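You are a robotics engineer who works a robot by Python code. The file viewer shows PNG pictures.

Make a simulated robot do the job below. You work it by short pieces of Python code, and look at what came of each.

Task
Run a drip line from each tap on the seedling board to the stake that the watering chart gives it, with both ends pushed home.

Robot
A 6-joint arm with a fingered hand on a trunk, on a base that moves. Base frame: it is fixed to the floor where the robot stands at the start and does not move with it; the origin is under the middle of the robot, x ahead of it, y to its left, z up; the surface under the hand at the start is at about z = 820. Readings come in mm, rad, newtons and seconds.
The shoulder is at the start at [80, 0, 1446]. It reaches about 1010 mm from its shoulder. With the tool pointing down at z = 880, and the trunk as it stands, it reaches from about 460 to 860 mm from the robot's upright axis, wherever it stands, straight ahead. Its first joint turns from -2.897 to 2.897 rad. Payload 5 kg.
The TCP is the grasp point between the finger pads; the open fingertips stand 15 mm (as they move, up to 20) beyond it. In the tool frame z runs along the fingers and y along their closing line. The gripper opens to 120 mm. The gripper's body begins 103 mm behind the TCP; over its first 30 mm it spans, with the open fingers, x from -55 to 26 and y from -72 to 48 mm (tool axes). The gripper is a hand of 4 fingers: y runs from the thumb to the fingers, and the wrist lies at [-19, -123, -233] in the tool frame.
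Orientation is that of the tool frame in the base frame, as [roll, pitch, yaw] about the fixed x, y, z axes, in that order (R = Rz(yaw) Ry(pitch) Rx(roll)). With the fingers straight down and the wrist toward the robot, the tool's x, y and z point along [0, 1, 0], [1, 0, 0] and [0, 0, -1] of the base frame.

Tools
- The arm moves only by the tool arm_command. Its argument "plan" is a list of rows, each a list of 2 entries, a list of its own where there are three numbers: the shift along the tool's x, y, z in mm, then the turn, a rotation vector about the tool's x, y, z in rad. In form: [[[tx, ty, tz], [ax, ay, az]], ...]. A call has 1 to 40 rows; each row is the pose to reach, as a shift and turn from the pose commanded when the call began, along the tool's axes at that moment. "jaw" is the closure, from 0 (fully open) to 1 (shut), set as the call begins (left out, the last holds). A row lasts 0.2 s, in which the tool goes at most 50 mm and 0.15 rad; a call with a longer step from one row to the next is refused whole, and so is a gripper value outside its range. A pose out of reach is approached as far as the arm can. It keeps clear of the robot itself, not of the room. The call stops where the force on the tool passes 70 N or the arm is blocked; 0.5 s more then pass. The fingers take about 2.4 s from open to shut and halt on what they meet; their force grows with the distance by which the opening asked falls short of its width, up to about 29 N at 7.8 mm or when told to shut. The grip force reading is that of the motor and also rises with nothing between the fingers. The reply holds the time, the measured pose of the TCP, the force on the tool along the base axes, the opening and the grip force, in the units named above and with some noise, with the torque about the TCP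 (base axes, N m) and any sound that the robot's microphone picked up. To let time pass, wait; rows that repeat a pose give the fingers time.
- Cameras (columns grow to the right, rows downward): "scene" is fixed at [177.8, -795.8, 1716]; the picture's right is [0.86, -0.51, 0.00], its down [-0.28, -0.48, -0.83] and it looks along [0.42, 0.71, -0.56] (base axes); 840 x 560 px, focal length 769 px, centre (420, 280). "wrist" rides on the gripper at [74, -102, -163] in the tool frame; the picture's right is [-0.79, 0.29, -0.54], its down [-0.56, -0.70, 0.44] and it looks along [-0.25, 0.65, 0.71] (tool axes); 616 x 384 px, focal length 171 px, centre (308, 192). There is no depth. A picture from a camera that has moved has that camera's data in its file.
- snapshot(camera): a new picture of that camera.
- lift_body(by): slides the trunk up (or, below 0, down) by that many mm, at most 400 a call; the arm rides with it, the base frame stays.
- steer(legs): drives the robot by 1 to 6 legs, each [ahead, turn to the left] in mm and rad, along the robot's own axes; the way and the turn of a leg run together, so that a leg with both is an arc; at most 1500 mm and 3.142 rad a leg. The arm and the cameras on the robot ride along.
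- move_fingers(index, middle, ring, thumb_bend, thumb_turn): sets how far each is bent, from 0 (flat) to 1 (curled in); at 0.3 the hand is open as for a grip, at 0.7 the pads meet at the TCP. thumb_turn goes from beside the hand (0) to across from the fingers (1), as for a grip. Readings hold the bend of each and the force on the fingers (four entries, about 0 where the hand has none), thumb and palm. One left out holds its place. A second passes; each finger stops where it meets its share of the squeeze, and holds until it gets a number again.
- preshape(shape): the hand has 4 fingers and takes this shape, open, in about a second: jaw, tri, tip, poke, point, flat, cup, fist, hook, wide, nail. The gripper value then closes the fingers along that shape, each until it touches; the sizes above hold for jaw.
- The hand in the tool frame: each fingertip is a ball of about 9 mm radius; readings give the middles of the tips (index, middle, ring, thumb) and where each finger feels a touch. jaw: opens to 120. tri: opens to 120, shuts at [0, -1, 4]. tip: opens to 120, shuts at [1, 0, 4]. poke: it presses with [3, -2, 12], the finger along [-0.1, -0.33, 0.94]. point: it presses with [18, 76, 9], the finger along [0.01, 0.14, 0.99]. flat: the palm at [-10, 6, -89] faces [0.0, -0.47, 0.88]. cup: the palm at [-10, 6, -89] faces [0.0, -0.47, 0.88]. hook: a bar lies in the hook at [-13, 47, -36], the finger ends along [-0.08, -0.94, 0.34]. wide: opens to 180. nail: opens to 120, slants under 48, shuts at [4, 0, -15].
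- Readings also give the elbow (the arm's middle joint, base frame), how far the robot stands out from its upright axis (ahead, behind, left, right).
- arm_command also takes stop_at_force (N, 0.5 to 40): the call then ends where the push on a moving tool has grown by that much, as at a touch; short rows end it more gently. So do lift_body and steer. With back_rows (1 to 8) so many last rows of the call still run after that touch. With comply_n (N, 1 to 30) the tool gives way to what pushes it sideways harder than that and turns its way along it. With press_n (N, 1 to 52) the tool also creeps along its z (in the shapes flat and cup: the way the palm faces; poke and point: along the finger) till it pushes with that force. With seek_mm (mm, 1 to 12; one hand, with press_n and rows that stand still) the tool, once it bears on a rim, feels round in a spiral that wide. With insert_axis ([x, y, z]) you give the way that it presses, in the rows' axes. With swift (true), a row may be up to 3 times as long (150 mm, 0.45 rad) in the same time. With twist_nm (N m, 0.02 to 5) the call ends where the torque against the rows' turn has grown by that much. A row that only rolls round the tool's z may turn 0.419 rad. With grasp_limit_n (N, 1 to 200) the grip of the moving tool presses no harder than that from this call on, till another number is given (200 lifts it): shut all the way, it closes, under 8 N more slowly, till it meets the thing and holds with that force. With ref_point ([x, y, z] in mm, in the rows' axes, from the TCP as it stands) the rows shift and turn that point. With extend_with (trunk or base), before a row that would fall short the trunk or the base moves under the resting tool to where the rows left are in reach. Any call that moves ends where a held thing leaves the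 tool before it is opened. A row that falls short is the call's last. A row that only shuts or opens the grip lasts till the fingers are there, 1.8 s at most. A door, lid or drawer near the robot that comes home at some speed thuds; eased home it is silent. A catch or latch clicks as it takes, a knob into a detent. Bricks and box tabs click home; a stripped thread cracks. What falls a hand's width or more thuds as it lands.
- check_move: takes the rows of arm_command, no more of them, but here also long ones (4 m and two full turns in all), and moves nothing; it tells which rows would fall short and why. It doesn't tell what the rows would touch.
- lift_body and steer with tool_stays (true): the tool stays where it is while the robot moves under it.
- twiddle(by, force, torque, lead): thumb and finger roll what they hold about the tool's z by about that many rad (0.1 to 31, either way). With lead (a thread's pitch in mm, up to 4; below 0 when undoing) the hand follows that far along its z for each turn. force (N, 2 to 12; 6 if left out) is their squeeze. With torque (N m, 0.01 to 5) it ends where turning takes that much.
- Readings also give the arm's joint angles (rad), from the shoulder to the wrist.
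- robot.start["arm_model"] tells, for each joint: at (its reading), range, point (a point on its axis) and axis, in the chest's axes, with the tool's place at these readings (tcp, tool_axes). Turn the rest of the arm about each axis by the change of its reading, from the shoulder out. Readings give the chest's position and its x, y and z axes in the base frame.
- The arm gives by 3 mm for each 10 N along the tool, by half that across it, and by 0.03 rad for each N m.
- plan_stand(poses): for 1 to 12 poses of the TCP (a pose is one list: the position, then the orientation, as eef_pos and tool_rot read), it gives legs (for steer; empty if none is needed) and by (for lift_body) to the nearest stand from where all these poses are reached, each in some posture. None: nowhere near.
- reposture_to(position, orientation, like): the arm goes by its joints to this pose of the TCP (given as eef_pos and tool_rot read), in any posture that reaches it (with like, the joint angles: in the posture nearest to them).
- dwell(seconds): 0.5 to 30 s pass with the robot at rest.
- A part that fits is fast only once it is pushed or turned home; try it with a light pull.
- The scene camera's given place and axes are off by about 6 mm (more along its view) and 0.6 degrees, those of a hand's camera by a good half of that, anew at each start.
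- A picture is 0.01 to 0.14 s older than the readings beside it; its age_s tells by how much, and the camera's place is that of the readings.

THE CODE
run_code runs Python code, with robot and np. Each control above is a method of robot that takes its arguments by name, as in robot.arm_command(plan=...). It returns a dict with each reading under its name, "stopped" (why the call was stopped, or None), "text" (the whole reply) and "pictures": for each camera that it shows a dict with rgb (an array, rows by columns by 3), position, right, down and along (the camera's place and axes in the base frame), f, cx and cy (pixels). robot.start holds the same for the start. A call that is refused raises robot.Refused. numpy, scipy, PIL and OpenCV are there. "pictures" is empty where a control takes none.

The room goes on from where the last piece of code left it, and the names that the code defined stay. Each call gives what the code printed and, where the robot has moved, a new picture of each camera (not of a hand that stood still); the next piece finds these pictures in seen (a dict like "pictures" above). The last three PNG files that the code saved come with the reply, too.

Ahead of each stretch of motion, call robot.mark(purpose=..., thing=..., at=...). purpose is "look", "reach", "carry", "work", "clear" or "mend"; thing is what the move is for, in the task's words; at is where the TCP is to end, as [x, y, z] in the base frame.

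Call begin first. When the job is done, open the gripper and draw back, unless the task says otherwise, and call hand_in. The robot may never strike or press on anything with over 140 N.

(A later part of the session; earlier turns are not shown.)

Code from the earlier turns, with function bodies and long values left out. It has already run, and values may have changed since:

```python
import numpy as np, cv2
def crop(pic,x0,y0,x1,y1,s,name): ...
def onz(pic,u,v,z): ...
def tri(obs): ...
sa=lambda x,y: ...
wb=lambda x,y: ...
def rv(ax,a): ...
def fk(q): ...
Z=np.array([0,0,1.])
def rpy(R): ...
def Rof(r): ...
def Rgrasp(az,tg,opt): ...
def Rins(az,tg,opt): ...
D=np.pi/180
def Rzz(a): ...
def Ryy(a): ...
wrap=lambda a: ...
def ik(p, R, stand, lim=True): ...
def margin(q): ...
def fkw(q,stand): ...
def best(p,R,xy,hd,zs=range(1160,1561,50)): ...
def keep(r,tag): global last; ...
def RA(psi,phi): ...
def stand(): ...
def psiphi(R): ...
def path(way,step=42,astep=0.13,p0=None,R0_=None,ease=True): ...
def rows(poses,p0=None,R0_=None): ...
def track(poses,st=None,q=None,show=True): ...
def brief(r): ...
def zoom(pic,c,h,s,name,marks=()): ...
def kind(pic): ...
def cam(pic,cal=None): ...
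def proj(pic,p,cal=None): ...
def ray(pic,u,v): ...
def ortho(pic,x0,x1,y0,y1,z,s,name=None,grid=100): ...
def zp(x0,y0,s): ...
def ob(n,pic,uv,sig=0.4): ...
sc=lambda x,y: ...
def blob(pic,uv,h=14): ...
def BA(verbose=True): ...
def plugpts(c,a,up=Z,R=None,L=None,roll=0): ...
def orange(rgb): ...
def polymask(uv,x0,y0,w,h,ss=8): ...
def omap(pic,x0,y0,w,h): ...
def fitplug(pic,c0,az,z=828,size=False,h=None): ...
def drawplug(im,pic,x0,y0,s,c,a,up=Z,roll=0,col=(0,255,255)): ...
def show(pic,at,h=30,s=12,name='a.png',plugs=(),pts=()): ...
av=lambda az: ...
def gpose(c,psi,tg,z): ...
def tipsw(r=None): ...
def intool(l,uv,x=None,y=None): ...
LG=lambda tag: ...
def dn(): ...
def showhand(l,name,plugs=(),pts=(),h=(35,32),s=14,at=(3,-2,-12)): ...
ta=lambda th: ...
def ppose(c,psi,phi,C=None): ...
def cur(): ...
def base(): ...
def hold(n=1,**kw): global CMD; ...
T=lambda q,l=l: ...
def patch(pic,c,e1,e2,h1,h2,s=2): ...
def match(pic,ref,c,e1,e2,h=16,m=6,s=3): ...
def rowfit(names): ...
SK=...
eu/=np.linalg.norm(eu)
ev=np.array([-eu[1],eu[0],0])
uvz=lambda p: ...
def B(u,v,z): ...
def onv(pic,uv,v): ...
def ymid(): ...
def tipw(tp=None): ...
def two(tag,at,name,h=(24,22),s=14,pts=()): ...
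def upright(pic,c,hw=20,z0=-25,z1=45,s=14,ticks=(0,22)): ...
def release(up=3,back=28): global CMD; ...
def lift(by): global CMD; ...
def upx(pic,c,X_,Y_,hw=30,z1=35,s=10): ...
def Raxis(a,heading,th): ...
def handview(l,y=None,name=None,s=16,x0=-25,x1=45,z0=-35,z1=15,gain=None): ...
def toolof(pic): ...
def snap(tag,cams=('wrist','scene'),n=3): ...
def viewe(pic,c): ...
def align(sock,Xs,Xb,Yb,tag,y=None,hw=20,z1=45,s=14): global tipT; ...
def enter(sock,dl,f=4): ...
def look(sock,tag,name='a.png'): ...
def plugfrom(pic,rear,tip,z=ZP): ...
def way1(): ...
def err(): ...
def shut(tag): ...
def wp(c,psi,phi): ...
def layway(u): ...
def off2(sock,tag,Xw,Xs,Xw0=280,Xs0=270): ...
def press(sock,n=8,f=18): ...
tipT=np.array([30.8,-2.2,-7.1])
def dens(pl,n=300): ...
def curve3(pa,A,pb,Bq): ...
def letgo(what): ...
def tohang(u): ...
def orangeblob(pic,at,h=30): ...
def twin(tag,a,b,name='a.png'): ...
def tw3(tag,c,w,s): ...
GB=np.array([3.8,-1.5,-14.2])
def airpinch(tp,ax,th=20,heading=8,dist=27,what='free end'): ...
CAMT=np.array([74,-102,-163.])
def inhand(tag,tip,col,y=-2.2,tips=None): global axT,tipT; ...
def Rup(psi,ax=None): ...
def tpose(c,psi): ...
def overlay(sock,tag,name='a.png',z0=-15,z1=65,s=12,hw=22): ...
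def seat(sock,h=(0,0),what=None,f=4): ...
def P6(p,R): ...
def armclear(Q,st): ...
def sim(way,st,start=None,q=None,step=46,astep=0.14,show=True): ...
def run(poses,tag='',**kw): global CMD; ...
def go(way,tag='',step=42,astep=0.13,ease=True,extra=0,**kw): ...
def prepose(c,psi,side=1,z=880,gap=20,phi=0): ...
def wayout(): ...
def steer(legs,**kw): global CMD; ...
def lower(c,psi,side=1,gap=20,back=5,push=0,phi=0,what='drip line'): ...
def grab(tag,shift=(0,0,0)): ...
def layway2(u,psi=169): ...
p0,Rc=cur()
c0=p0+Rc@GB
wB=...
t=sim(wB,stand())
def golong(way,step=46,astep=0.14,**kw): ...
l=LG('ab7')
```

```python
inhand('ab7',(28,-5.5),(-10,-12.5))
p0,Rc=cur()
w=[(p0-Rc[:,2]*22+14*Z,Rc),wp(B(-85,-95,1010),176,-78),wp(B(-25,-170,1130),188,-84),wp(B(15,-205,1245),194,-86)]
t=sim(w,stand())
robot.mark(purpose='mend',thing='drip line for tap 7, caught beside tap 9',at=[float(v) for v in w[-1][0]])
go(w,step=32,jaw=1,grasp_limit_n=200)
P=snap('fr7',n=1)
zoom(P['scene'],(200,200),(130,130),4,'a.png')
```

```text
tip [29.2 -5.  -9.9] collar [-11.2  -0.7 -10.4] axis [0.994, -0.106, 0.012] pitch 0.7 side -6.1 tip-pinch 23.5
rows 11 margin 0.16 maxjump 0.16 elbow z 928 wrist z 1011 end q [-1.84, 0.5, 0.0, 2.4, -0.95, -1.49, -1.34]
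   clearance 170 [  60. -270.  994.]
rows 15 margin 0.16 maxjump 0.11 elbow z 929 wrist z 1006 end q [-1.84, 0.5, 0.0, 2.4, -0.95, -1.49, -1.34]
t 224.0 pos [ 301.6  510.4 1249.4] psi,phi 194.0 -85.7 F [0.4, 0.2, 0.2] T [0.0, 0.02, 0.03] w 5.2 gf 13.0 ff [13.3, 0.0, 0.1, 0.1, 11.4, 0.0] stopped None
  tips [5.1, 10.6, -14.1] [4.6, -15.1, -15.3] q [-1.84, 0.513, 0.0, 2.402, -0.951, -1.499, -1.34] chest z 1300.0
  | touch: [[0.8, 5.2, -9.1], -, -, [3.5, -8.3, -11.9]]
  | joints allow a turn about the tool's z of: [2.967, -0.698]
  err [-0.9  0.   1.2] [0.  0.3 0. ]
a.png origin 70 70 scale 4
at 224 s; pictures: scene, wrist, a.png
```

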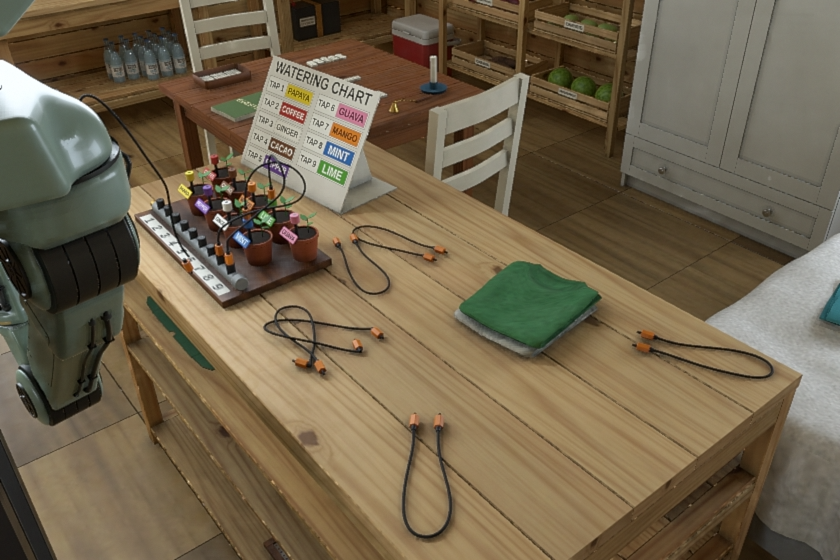

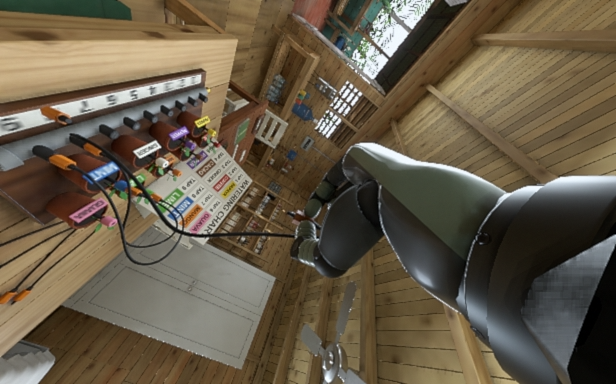

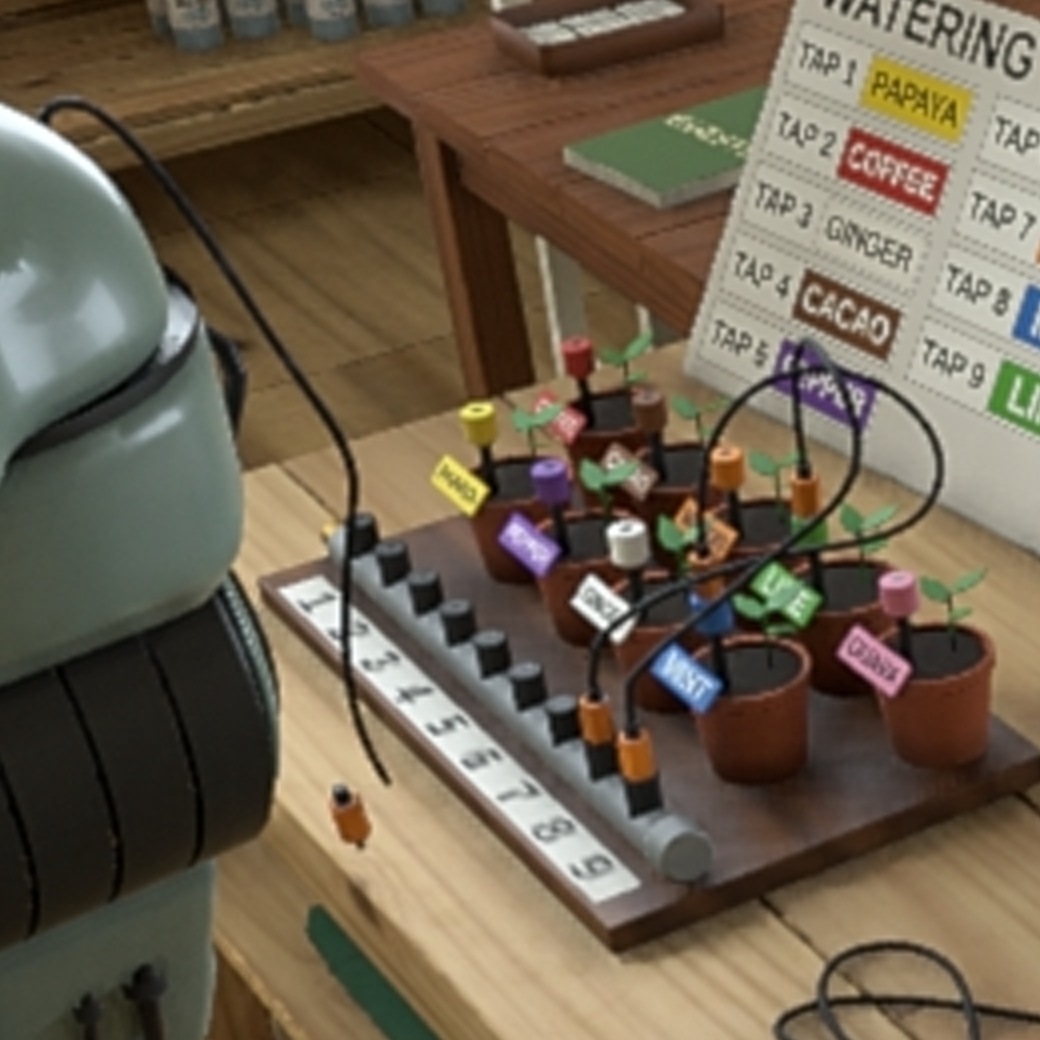

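```python
P=snap('fr7b',n=1);print(last['time_s'])
zoom(P['scene'],(180,220),(90,100),5,'a.png');zoom(P['wrist'],(110,150),(110,100),4,'b.png');handview(LG('fr7b'),y=-2.2,name='c.png')
```

```text
224.0
a.png origin 90 120 scale 5
b.png origin 0 50 scale 4
hand view y -2.2 x=X/16+-25 z=Y/16+-35
at 227 s; pictures: a.png, b.png, c.png
```

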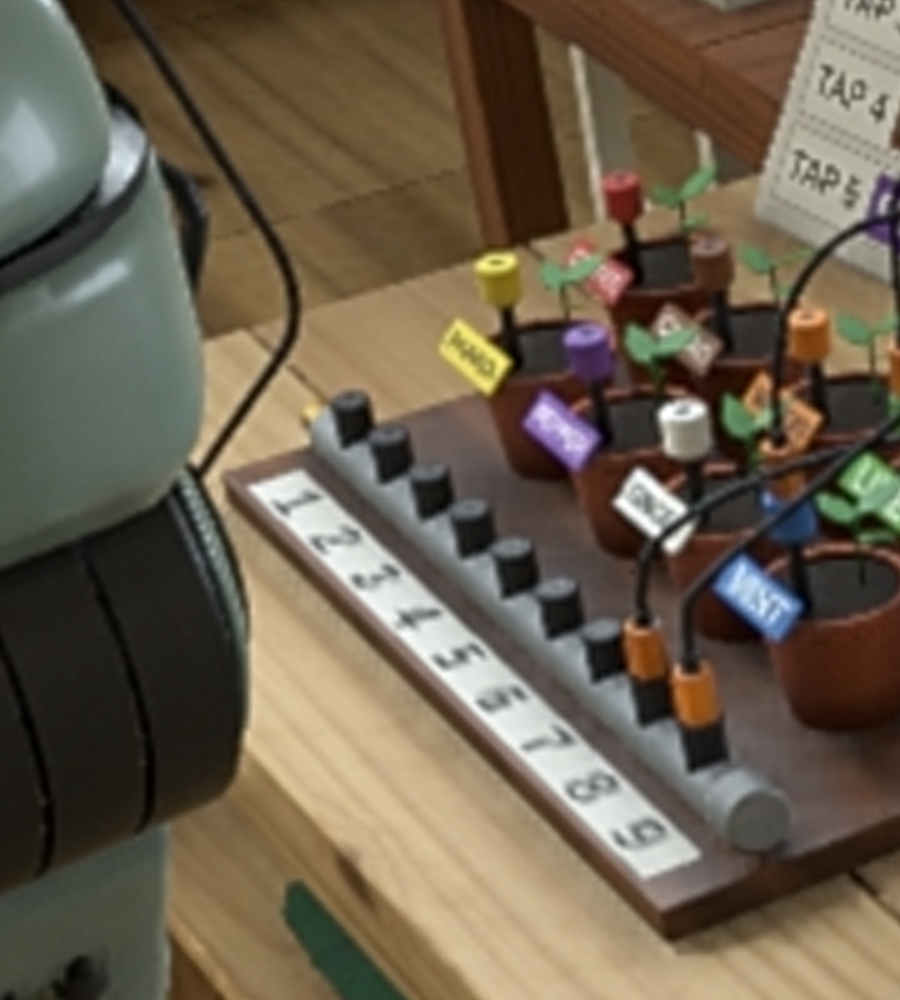

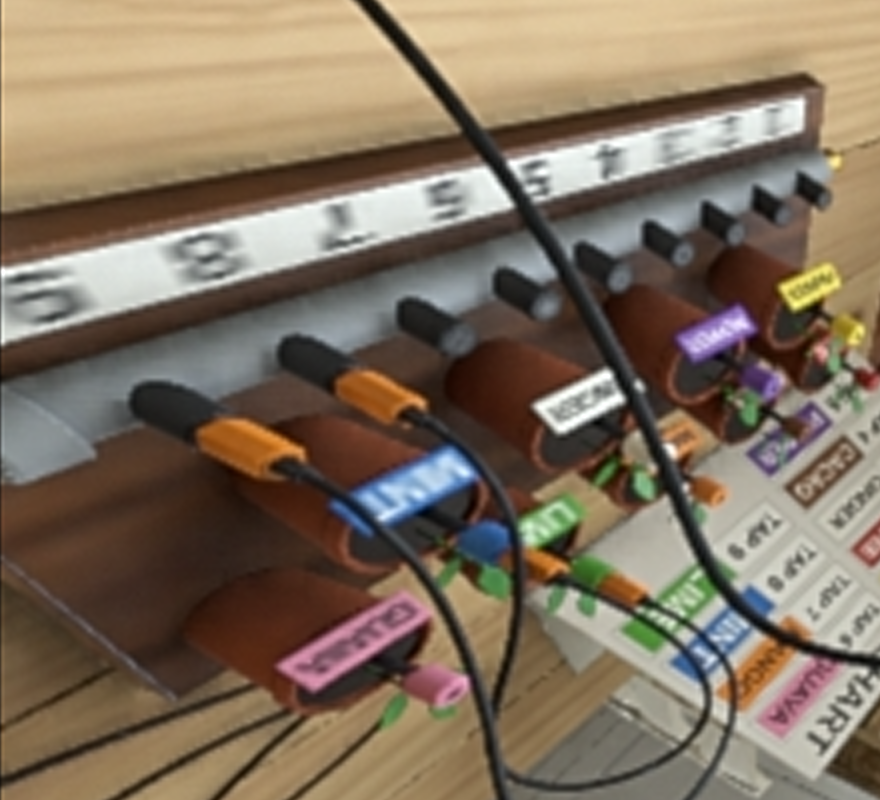

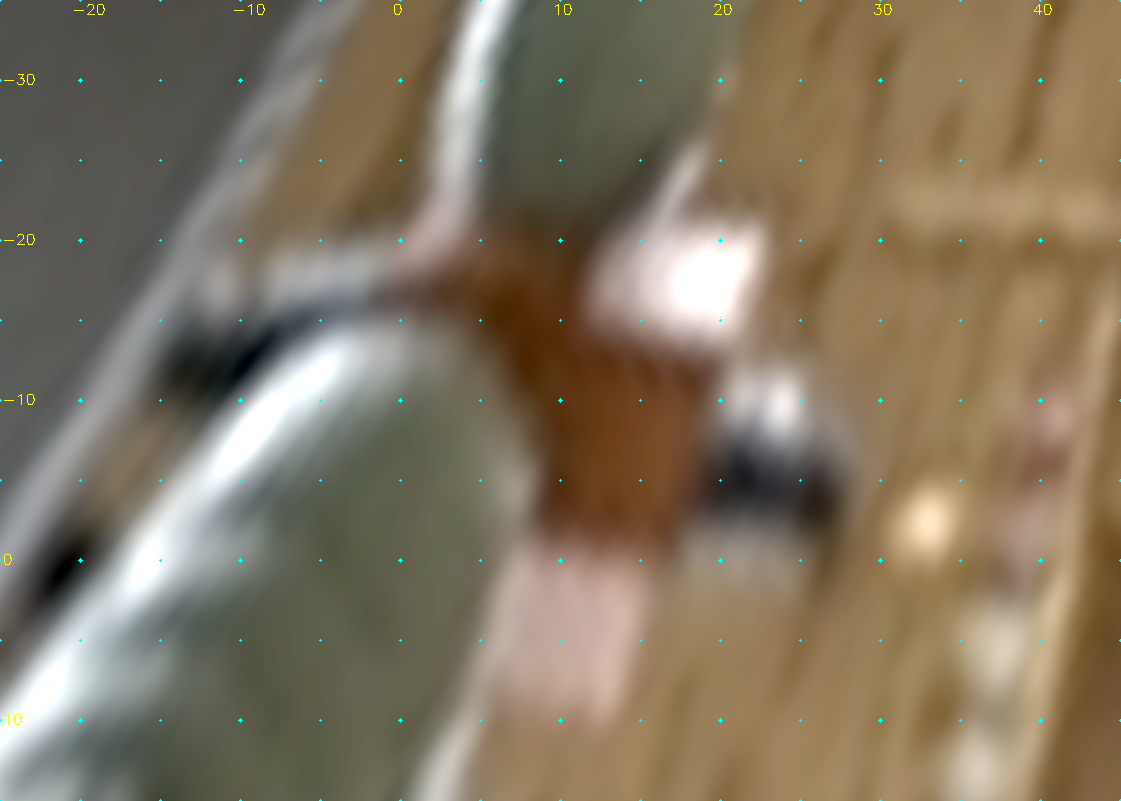

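```python
inhand('fr7b',(27.5,-4),(-11,-13),tips=np.array([[6,10.5,-14],[0,0,0],[0,0,0],[4.2,-15.1,-15.5]]))
def layway2(u,psi=171):
    T=lambda a,b,c,ps:tpose(B(u+a,b,c-27),ps)
    return [T(10,-275,1200,194),T(-60,-285,1065,196),T(-75,-210,1035,194),T(-65,-140,1010,186),T(-8,-45,962,psi+3),T(0,0,880.8+27+14,psi)]
w=layway2(-90);t=sim(w,stand());print(psiphi(w[-1][1]))
robot.mark(purpose='carry',thing='drip line to tap 7',at=[float(v) for v in w[-1][0]])
go(w,step=38,jaw=1,grasp_limit_n=200)
snap('ab7b',n=4);handview(LG('ab7b'),y=-2.2,name='b.png');overlay('tap7','ab7b')
```

```text
tip [28.4 -4.4 -7.4] collar [-11.7  -1.3 -11.7] axis [0.991, -0.076, 0.106] pitch 6.1 side -4.4 tip-pinch 24.1
rows 15 margin 0.22 maxjump 0.14 elbow z 944 wrist z 957 end q [-1.48, 0.45, 0.0, 1.26, -1.44, -1.0, -0.06]
   clearance 127 [ -36. -246.  957.]
(np.float64(171.0), np.float64(-83.91518143800256))
rows 18 margin 0.21 maxjump 0.11 elbow z 945 wrist z 957 end q [-1.48, 0.45, 0.0, 1.26, -1.44, -1.0, -0.06]
t 231.7 pos [492.2 638.6 922.9] psi,phi 170.9 -83.7 F [1.0, 0.3, -0.5] T [0.01, 0.01, 0.0] w 4.8 gf 12.8 ff [13.0, 0.1, 0.0, 0.0, 11.6, 0.1] stopped None
  tips [4.9, 10.0, -14.5] [3.1, -14.6, -16.3] q [-1.487, 0.447, 0.0, 1.264, -1.431, -1.007, -0.068] chest z 1300.0
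  | touch: [[0.6, 5.5, -9.3], -, -, [2.7, -8.5, -11.0]]
  | joints allow a turn about the tool's z of: [0.873, -1.745]
  err [-1.9 -0.3  0.4] [ 0.1  0.2 -0. ]
hand view y -2.2 x=X/16+-25 z=Y/16+-35
at 233 s; pictures: scene, wrist, b.png, a.png
```

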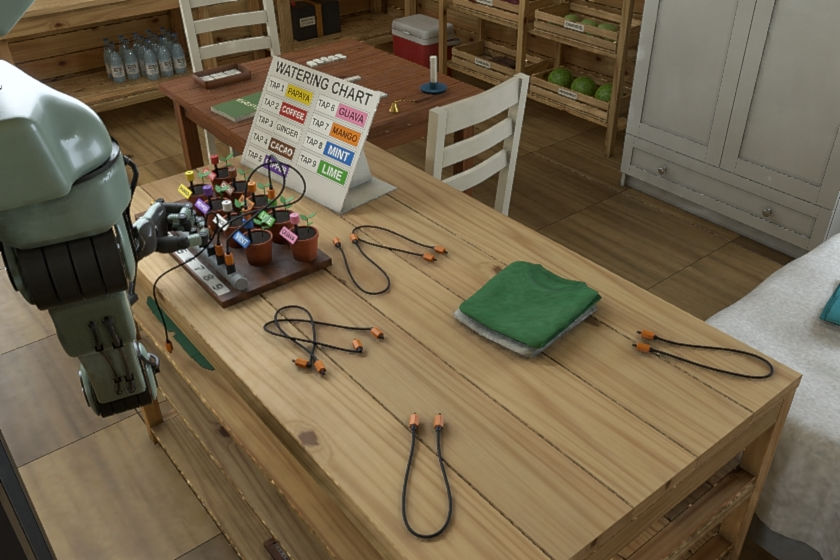

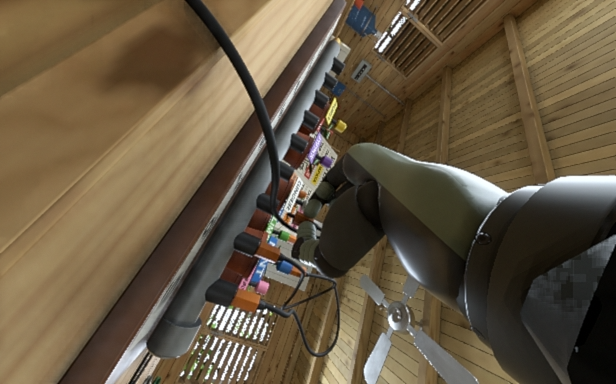

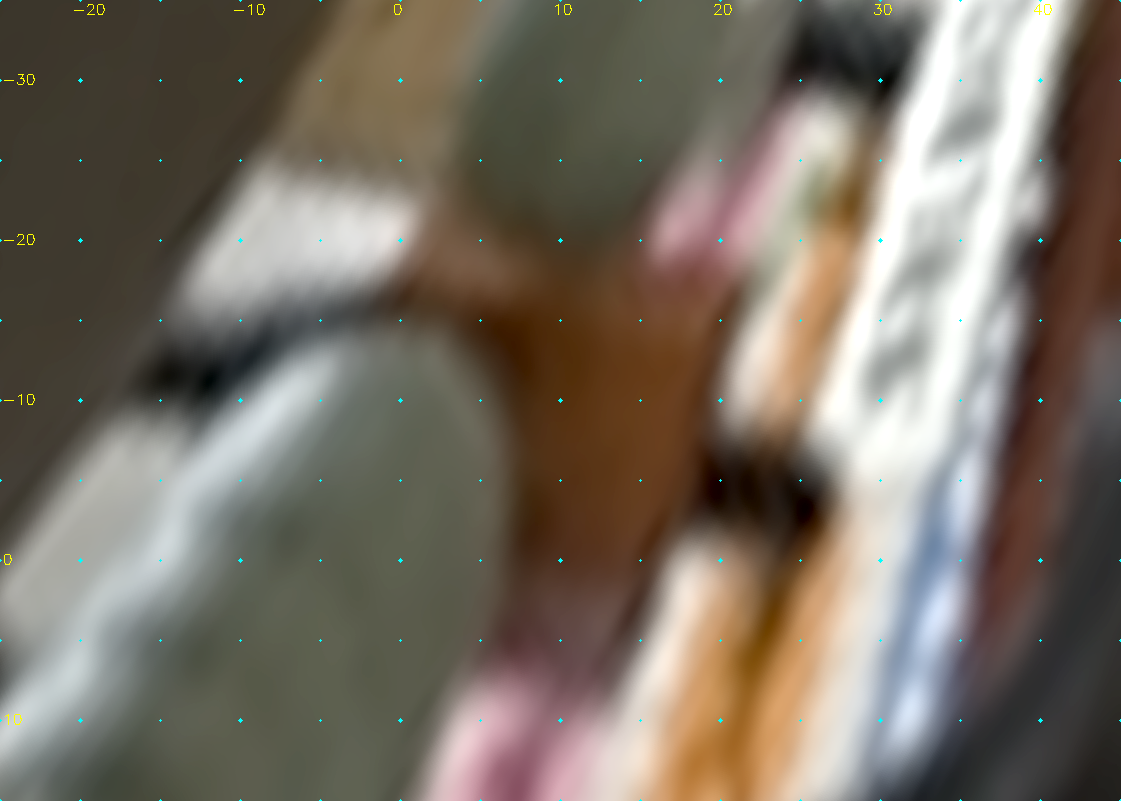

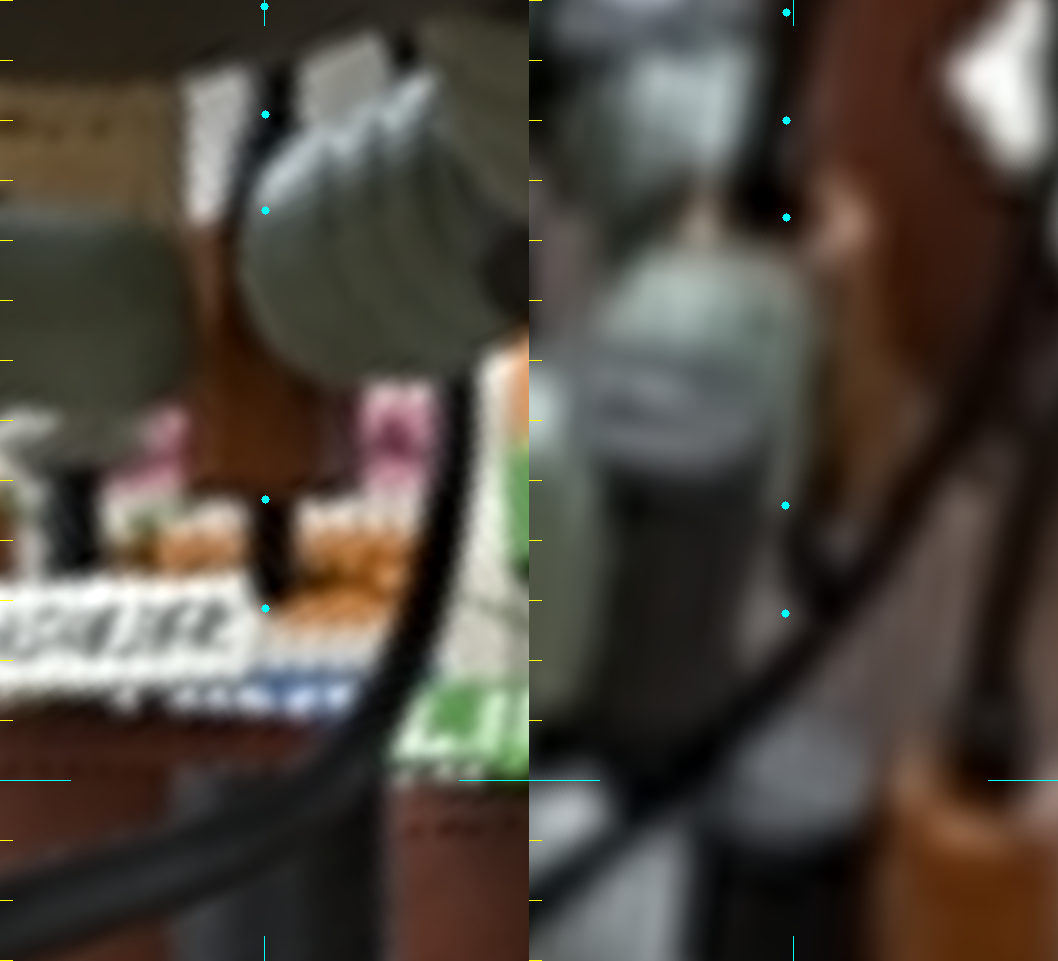

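```python
def fit2(sock,tag,tipW,colW,tipS,colS,sockW,sockS,s=12,hw=22,z1=65):
    """points read off overlay(); sets the plug in the hand so that the socket stays at SK"""
    global tipT,axT
    l=LG(tag);e1,_=viewe(l['pics']['wrist'],SK[sock]);e2,_=viewe(l['pics']['scene'],SK[sock]);A=np.array([e1[:2],e2[:2]]);out=[]
    for w_,s_ in((tipW,tipS),(colW,colS)):
        d=np.linalg.solve(A,[(w_[0]-sockW)/s,(s_-sockS)/s]);out.append(SK[sock]+[d[0],d[1],z1-w_[1]/s])
    ax=out[0]-out[1];ax/=np.linalg.norm(ax)
    tipT=l['R'].T@(out[0]-l['pos']);axT=l['R'].T@ax
    print('tip off',out[0]-SK[sock],'lean %.1f'%(np.arccos(-ax[2])/D),'tipT',tipT,'pitch %.1f side %.1f'%(np.arctan2(axT[2],axT[0])/D,np.arcsin(axT[1])/D))
def seat2(sock,psi,what=None,f=4):
    e=err()*[1,1,0]*0.7;p,R=tpose(SK[sock],psi);p=p-e;h=tipw()[2]-SK[sock][2]
    robot.mark(purpose='work',thing=what or 'drip line into '+sock,at=[float(v) for v in p-9*Z])
    go([(p+Z*min(6,h*0.5),R),(p+Z*2,R),(p-8*Z,R)],'',step=3,astep=0.04,stop_at_force=f,ease=False)
    d=tipw()-SK[sock];print('tip rel',d,'axis',np.round(cur()[1]@axT,2).tolist());return d
fit2('tap7','ab7b',(272,598),(272,140),815,773,277,790)
d=seat2('tap7',171,'drip line into tap 7')
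snap('in7',n=3);overlay('tap7','in7')
```

```text
tip off [ 2.5  1.5 15.2] lean 6.4 tipT [27.3 -1.9 -4.7] pitch 11.6 side -0.8
rows 9 margin 0.98 maxjump 0.06 elbow z 950 wrist z 963 end q [-1.47, 0.45, 0.0, 1.27, -1.29, -1.02, -0.14]
t 235.1 pos [493.1 638.4 903.5] psi,phi 171.2 -78.5 F [-1.0, -1.2, -3.4] T [-0.02, 0.0, 0.0] w 4.8 gf 24.6 ff [23.6, 0.0, 0.0, 0.0, 25.3, 0.1] stopped stopped in row 9: the force on the tool changed by as much as was asked; the commanded pose now lies on the row's line, as far along as the tool got
  tips [4.3, 10.2, -15.7] [1.2, -15.3, -15.7] q [-1.477, 0.45, 0.0, 1.29, -1.279, -1.021, -0.168] chest z 1299.8
  | touch: [[2.0, 3.8, -9.0], -, -, [0.4, -8.0, -10.6]]
  | joints allow a turn about the tool's z of: [1.047, -1.571]
  | stopped in row 9: the force on the tool changed by as much as was asked; the commanded pose now lies on the row's line, as far along as the tool got
tip rel [-0.6 -0.1 -3.2] axis [0.0, -0.0, -1.0]
at 235 s; pictures: scene, wrist, a.png
```

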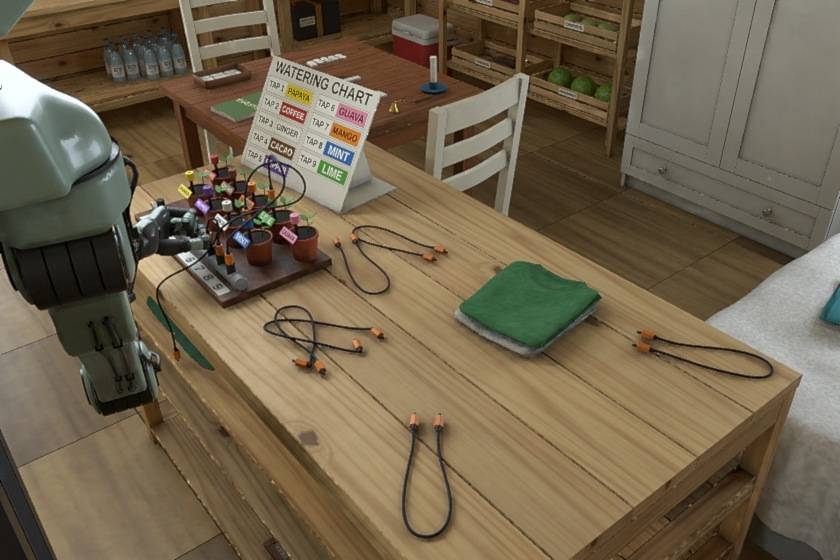

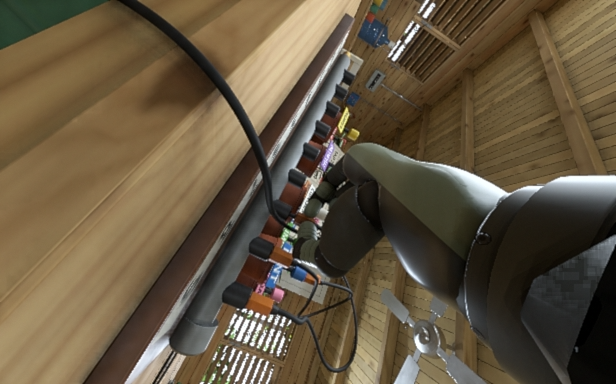

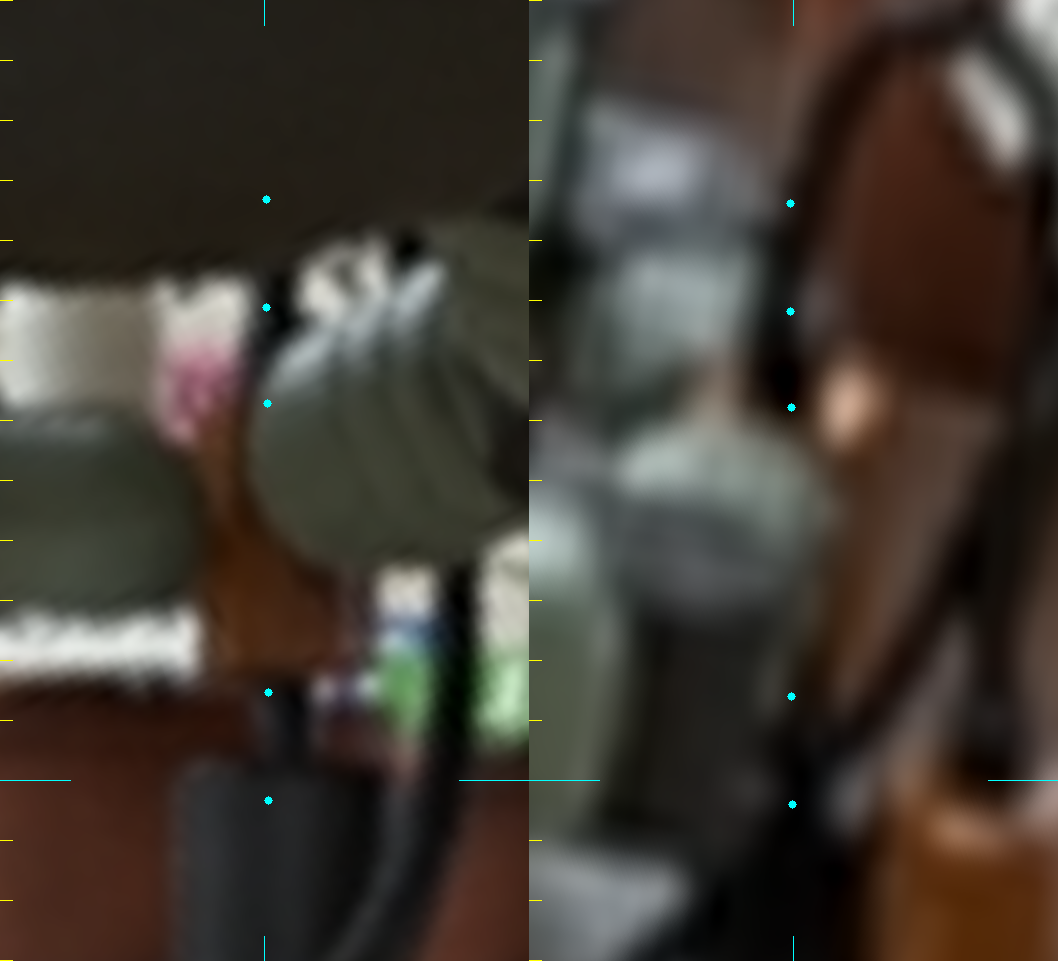

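```python
def press(sock,h=(0,0),n=8,f=18):
    p0,Rc=cur()
    r=run([(p0+[h[0],h[1],0],Rc)]*n,press_n=f,insert_axis=dn());ok='snap' in r['text']
    print('tip rel',tipw()-SK[sock],'SNAP' if ok else 'no snap');return ok
ok=press('tap7',(0.5,-0.9))
look('tap7','in7b')
```

```text
rows 8 margin 0.99 maxjump 0.01 elbow z 949 wrist z 969 end q [-1.48, 0.45, 0.0, 1.3, -1.28, -1.02, -0.17]
t 237.3 pos [492.9 638.  896.7] psi,phi 171.1 -78.5 F [0.9, 1.4, 16.7] T [0.01, 0.11, -0.02] w 4.4 gf 29.1 ff [28.8, 0.1, 0.0, 0.1, 27.1, 0.0] stopped None
  tips [5.3, 11.4, -14.3] [1.5, -14.9, -15.7] q [-1.477, 0.45, 0.0, 1.258, -1.307, -1.009, -0.117] chest z 1299.8
  | mean force: [-0.11, 1.21, 11.23]
  | touch: [[4.1, 5.3, -9.6], -, -, [3.0, -8.5, -9.5]]
  | joints allow a turn about the tool's z of: [0.873, -1.571]
  | heard: snap
tip rel [ -0.7  -0.1 -10. ] SNAP
at 237 s; pictures: scene, wrist, a.png
```

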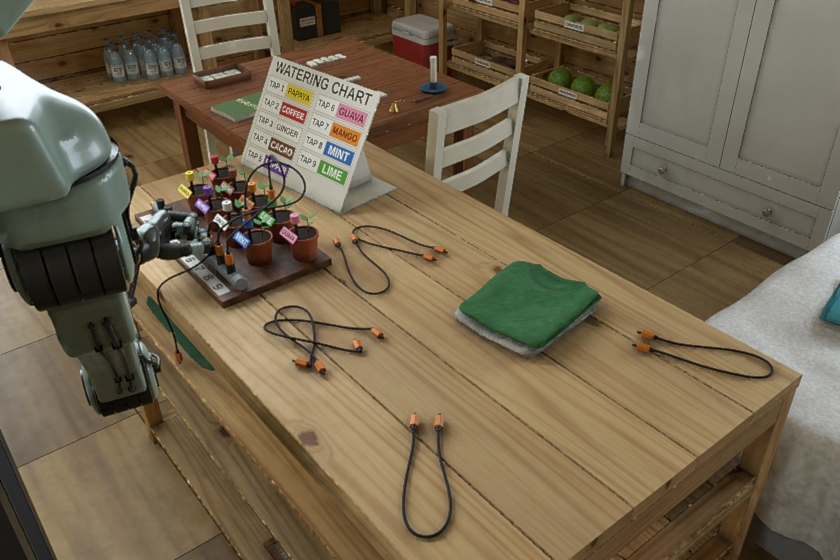

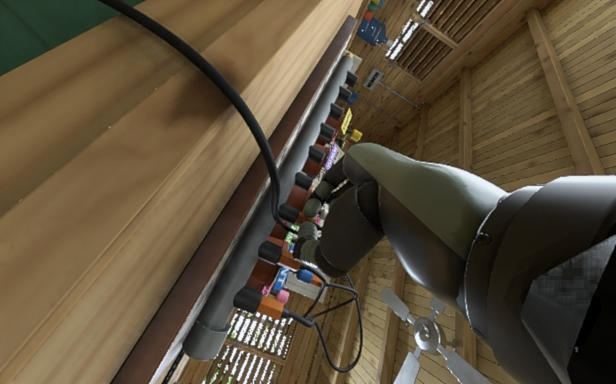

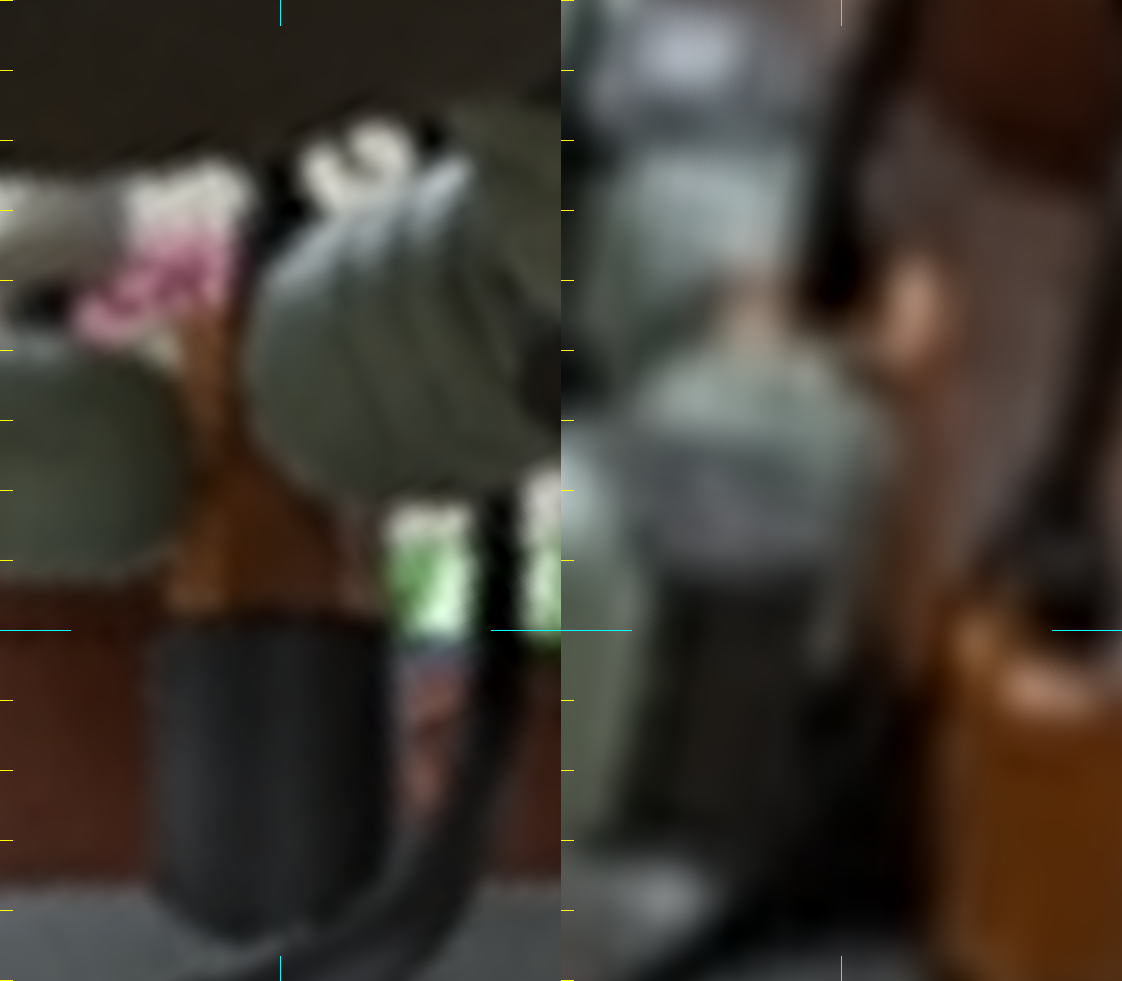

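```python
def onv(pic,px,v):
    o,d=ray(pic,*px);return o+d*((v-uvz(o)[1])/(d@ev))
l=LG('in7b')
for v in(-120,-135,-150,-165): print(v,uvz(onv(l['pics']['scene'],(179,357),v)))
print('edge',uvz(onv(l['pics']['scene'],(156,290),-135)),uvz(onv(l['pics']['wrist'],(180,48),-130)),uvz(onv(l['pics']['wrist'],(105,0),-135)))
```

```text
-120 [ -84.7 -120.   642.3]
-135 [ -31.9 -135.   683.8]
-150 [  20.9 -150.   725.3]
-165 [  73.7 -165.   766.8]
edge [ -79.5 -135.   830.8] [ -99.9 -130.   790.2] [ -97.5 -135.   765.6]
at 237 s; pictures: none, as the robot has not moved
```

```python
letgo('drip line in tap 7')
p0,Rc=cur()
w=[(p0-Rc[:,2]*30+3*Z,Rc),ppose(B(-92,-120,925),176,-80),ppose(B(-90,-225,880),183,-76),ppose(B(-88,-240,760),188,-70),ppose(B(-85,-205,672),188,-66)]
t=sim(w,stand())
robot.mark(purpose='reach',thing='free end of the drip line from tap 7',at=[float(v) for v in w[-1][0]])
go(w,step=42)
P=snap('hg7',n=1)
```

```text
t 238.2 pos [493.  638.1 897.2] psi,phi 171.1 -78.3 F [-0.6, 1.5, 1.8] T [0.04, -0.07, -0.02] w 4.4 gf 28.6 ff [29.5, 0.0, 0.0, 0.1, 27.9, 0.0] stopped None
  tips [5.3, 11.4, -14.3] [2.1, -13.9, -17.1] q [-1.477, 0.447, 0.0, 1.272, -1.295, -1.014, -0.138] chest z 1299.6
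  | mean force: [-0.5, 0.42, 6.84]
  | touch: [[6.9, 4.6, -8.4], -, -, [3.3, -8.7, -8.5]]
  | joints allow a turn about the tool's z of: [0.873, -1.571]
t 239.9 pos [492.9 637.5 895.6] psi,phi 171.1 -78.2 F [0.0, 0.7, -0.1] T [-0.01, 0.01, 0.01] w 26.6 gf 0.0 ff [0.0, 0.0, 0.0, 0.1, 0.0, 0.0] stopped None
  tips [3.5, 23.1, -15.7] [2.4, -23.4, -15.6] q [-1.475, 0.445, 0.0, 1.271, -1.293, -1.014, -0.138] chest z 1299.8
  | mean force: [-0.04, 0.91, 1.25]
  | joints allow a turn about the tool's z of: [0.873, -1.571]
rows 12 margin 0.78 maxjump 0.12 elbow z 915 wrist z 785 end q [-1.78, 0.3, 0.0, 0.98, -1.38, -0.9, 0.39]
   clearance 146 [ -41. -262.  967.]
rows 13 margin 0.78 maxjump 0.11 elbow z 915 wrist z 785 end q [-1.78, 0.3, 0.0, 0.98, -1.38, -0.9, 0.39]
t 243.1 pos [290.1 609.  672.2] psi,phi 188.0 -66.3 F [0.2, 0.4, -0.3] T [-0.04, 0.0, -0.02] w 26.6 gf 0.1 ff [0.0, 0.0, 0.1, 0.1, 0.0, 0.1] stopped None
  tips [3.5, 23.1, -15.7] [2.4, -23.4, -15.6] q [-1.778, 0.297, 0.0, 0.97, -1.388, -0.901, 0.389] chest z 1299.8
  | joints allow a turn about the tool's z of: [0.524, -1.571]
  err [ 0.5  0.3 -0. ] [ 0.1 -0.3 -0.1]
at 243 s; pictures: scene, wrist
```

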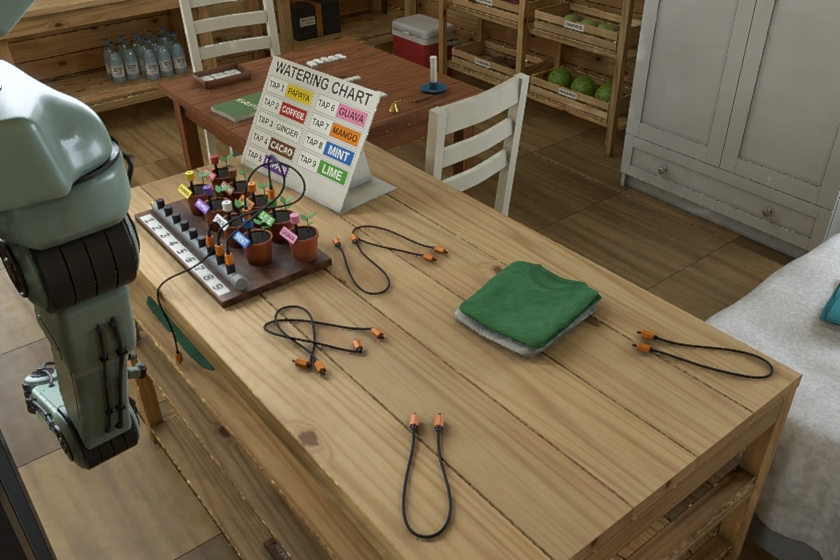

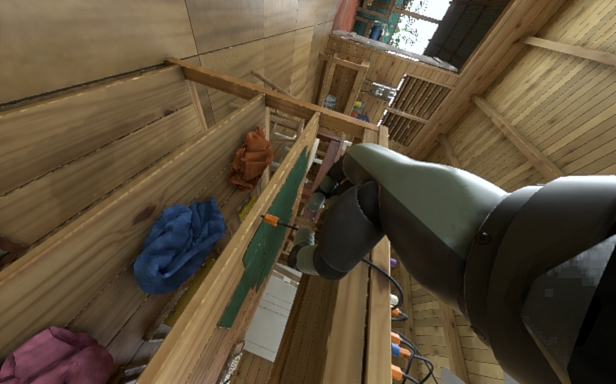

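```python
snap('hg7',n=3)
c7=twin('hg7',(271.5,219.5),(178.6,356.6))
```

```text
centre [-120.9 -110.4  615.5] [array([-0.1,  0. ]), array([-0.,  0.])]
at 243 s; pictures: a.png
```

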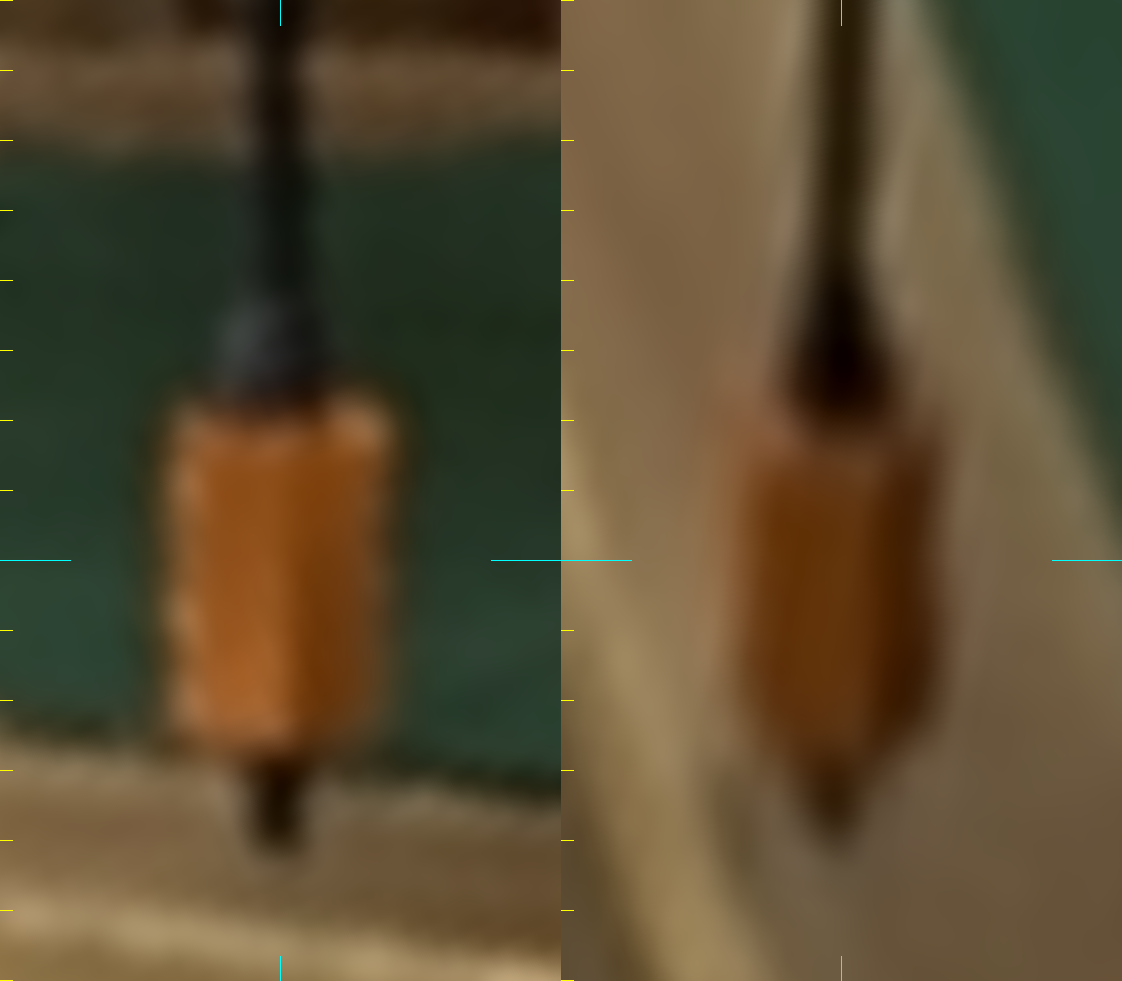

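```python
P=LG('hg7')['pics']
def edge(obs):
    A=[];b=[]
    for pic,u,v in obs:
        o,d=ray(pic,u,v);n=np.cross(d,eu);n/=np.linalg.norm(n);A.append([n@ev,n[2]]);b.append(n@(o-B(0,0,0)))
    return np.linalg.lstsq(np.array(A),np.array(b),rcond=None)[0]
U=lambda k,X_,Y_:upx(P[k],c7,X_-(561 if k=='scene' else 0),Y_,20,40,14)
print('shelf edge v,z',edge([U('wrist',20,912),U('wrist',540,975),U('scene',590,560),U('scene',720,930)]))
tp=tw3('hg7',c7,(275,860),(835,850));cl=tw3('hg7',c7,(278,300),(843,270))
ax=(tp-cl)/np.linalg.norm(tp-cl);print(ax,np.linalg.norm(tp-cl),np.arccos(-ax[2])/D)
R=Raxis(ax,8,20);p=tp-27*ax-R@GB
for nm,q in dict(cam=CAMT,camlow=CAMT+[22,0,0],idx=[4+9,23,-15],idxk=[14,60,-30],thb=[14,-60,-40],body=[29,-30,-100],top=[-60,10,-65]).items(): print(nm,uvz(p+R@np.array(q,float)))
t=sim([(p-R[:,2]*32,R),(p,R)],stand(),step=22)
zoom(P['wrist'],(280,220),(70,70),6,'a.png')
```

```text
shelf edge v,z [-119.3  591. ]
[-121.2 -110.7  594.2] [array([ 0.1, -0. ]), array([0.1, 0.1])]
[-121.9 -109.7  634.4] [array([ 0.4, -0.1]), array([0.2, 0.3])]
[-0. -0. -1.] 40.21181138722103 1.7219237707939976
cam [ -20.9 -274.1  611.9]
camlow [ -20.6 -282.2  591.5]
idx [-146.  -114.2  612.6]
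idxk [-183.1 -128.5  616.5]
thb [ -63.2 -137.7  622.1]
body [ -93.3 -199.1  629.6]
top [-134.5 -134.   699. ]
out of reach at row 4 [357.3 654.5 630.1]
a.png origin 210 150 scale 6
at 243 s; pictures: a.png
```

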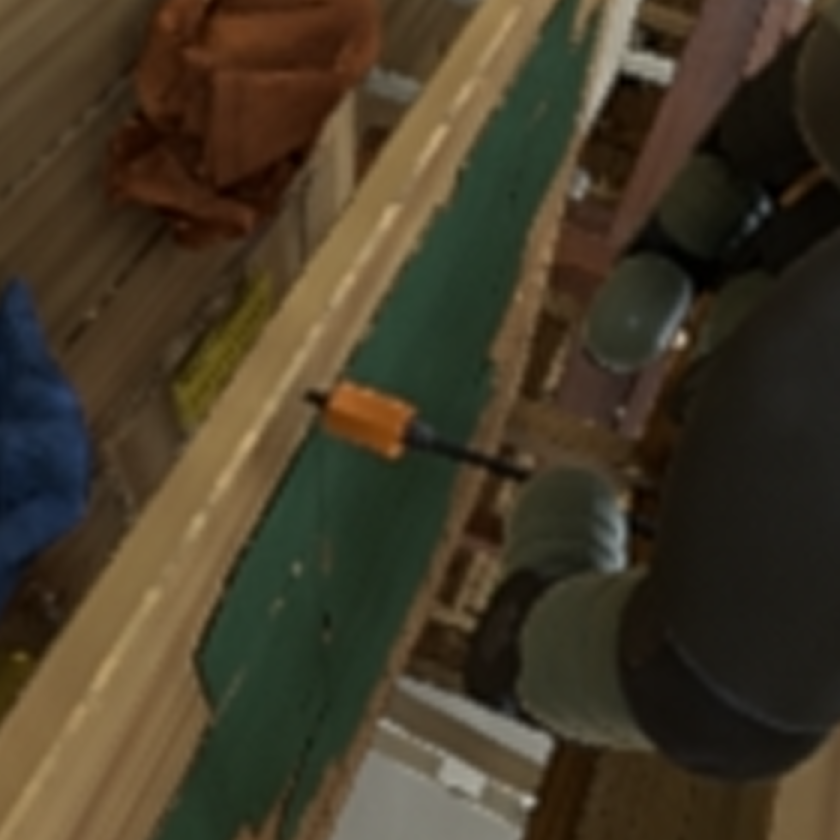

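```python
S2b=(stand()[0],stand()[1],stand()[2],1240)
t=sim([(p-R[:,2]*32,R),(p,R)],S2b,(cur()[0]-60*Z,cur()[1]),step=22)
assert t and t['margin']>0.2
robot.mark(purpose='reach',thing='free end of the drip line from tap 7',at=[float(v) for v in p])
lift(-60)
ax=np.array([0,0,-1.])*0.5+ax*0.5;ax/=np.linalg.norm(ax)
airpinch(tp,ax,th=18,what='free end of the drip line from tap 7')
snap('hg7b');handview(LG('hg7b'),y=-1.5,name='a.png')
twin('hg7b',proj(LG('hg7b')['pics']['wrist'],c7),proj(LG('hg7b')['pics']['scene'],c7),'b.png')
```

```text
rows 7 margin 0.71 maxjump 0.06 elbow z 865 wrist z 725 end q [-1.58, 0.44, 0.0, 0.74, -1.54, -0.72, 0.46]
   clearance 123 [  -2. -305.  725.]
t 244.3 pos [291.3 607.2 611.1] psi,phi 188.0 -66.1 F [-0.8, 0.5, 0.2] T [0.03, -0.02, -0.01] w 26.6 gf 0.0 ff [0.0, 0.0, 0.1, 0.2, 0.1, 0.0] stopped None
  tips [3.5, 23.1, -15.7] [2.4, -23.4, -15.6] q [-1.777, 0.293, 0.0, 0.977, -1.384, -0.899, 0.391] chest z 1240.2
psi,phi (np.float64(188.0059806171402), np.float64(-71.28512676883125)) [-124.2  -96.7  621.1]
rows 7 margin 0.64 maxjump 0.06 elbow z 865 wrist z 715 end q [-1.6, 0.47, 0.0, 0.67, -1.65, -0.75, 0.55]
t 246.2 pos [383.4 658.4 620.1] psi,phi 188.1 -71.2 F [-0.6, -0.8, 0.9] T [0.02, 0.01, -0.02] w 26.6 gf 0.0 ff [0.0, 0.1, 0.0, 0.0, 0.0, 0.1] stopped None
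  tips [3.5, 23.1, -15.7] [2.4, -23.4, -15.6] q [-1.595, 0.456, 0.0, 0.688, -1.635, -0.75, 0.538] chest z 1240.1
  | joints allow a turn about the tool's z of: [0.175, -1.222]
  err [ 0.4 -0.3 -1. ] [-0.1  0.1 -0. ]
pinch point off (tool) [-0.4 -0.8  0.6]
hand view y -1.5 x=X/16+-25 z=Y/16+-35
centre [-120.8 -110.5  615.5] [array([-0.1,  0. ]), array([-0.,  0.])]
at 246 s; pictures: scene, wrist, a.png, b.png
```

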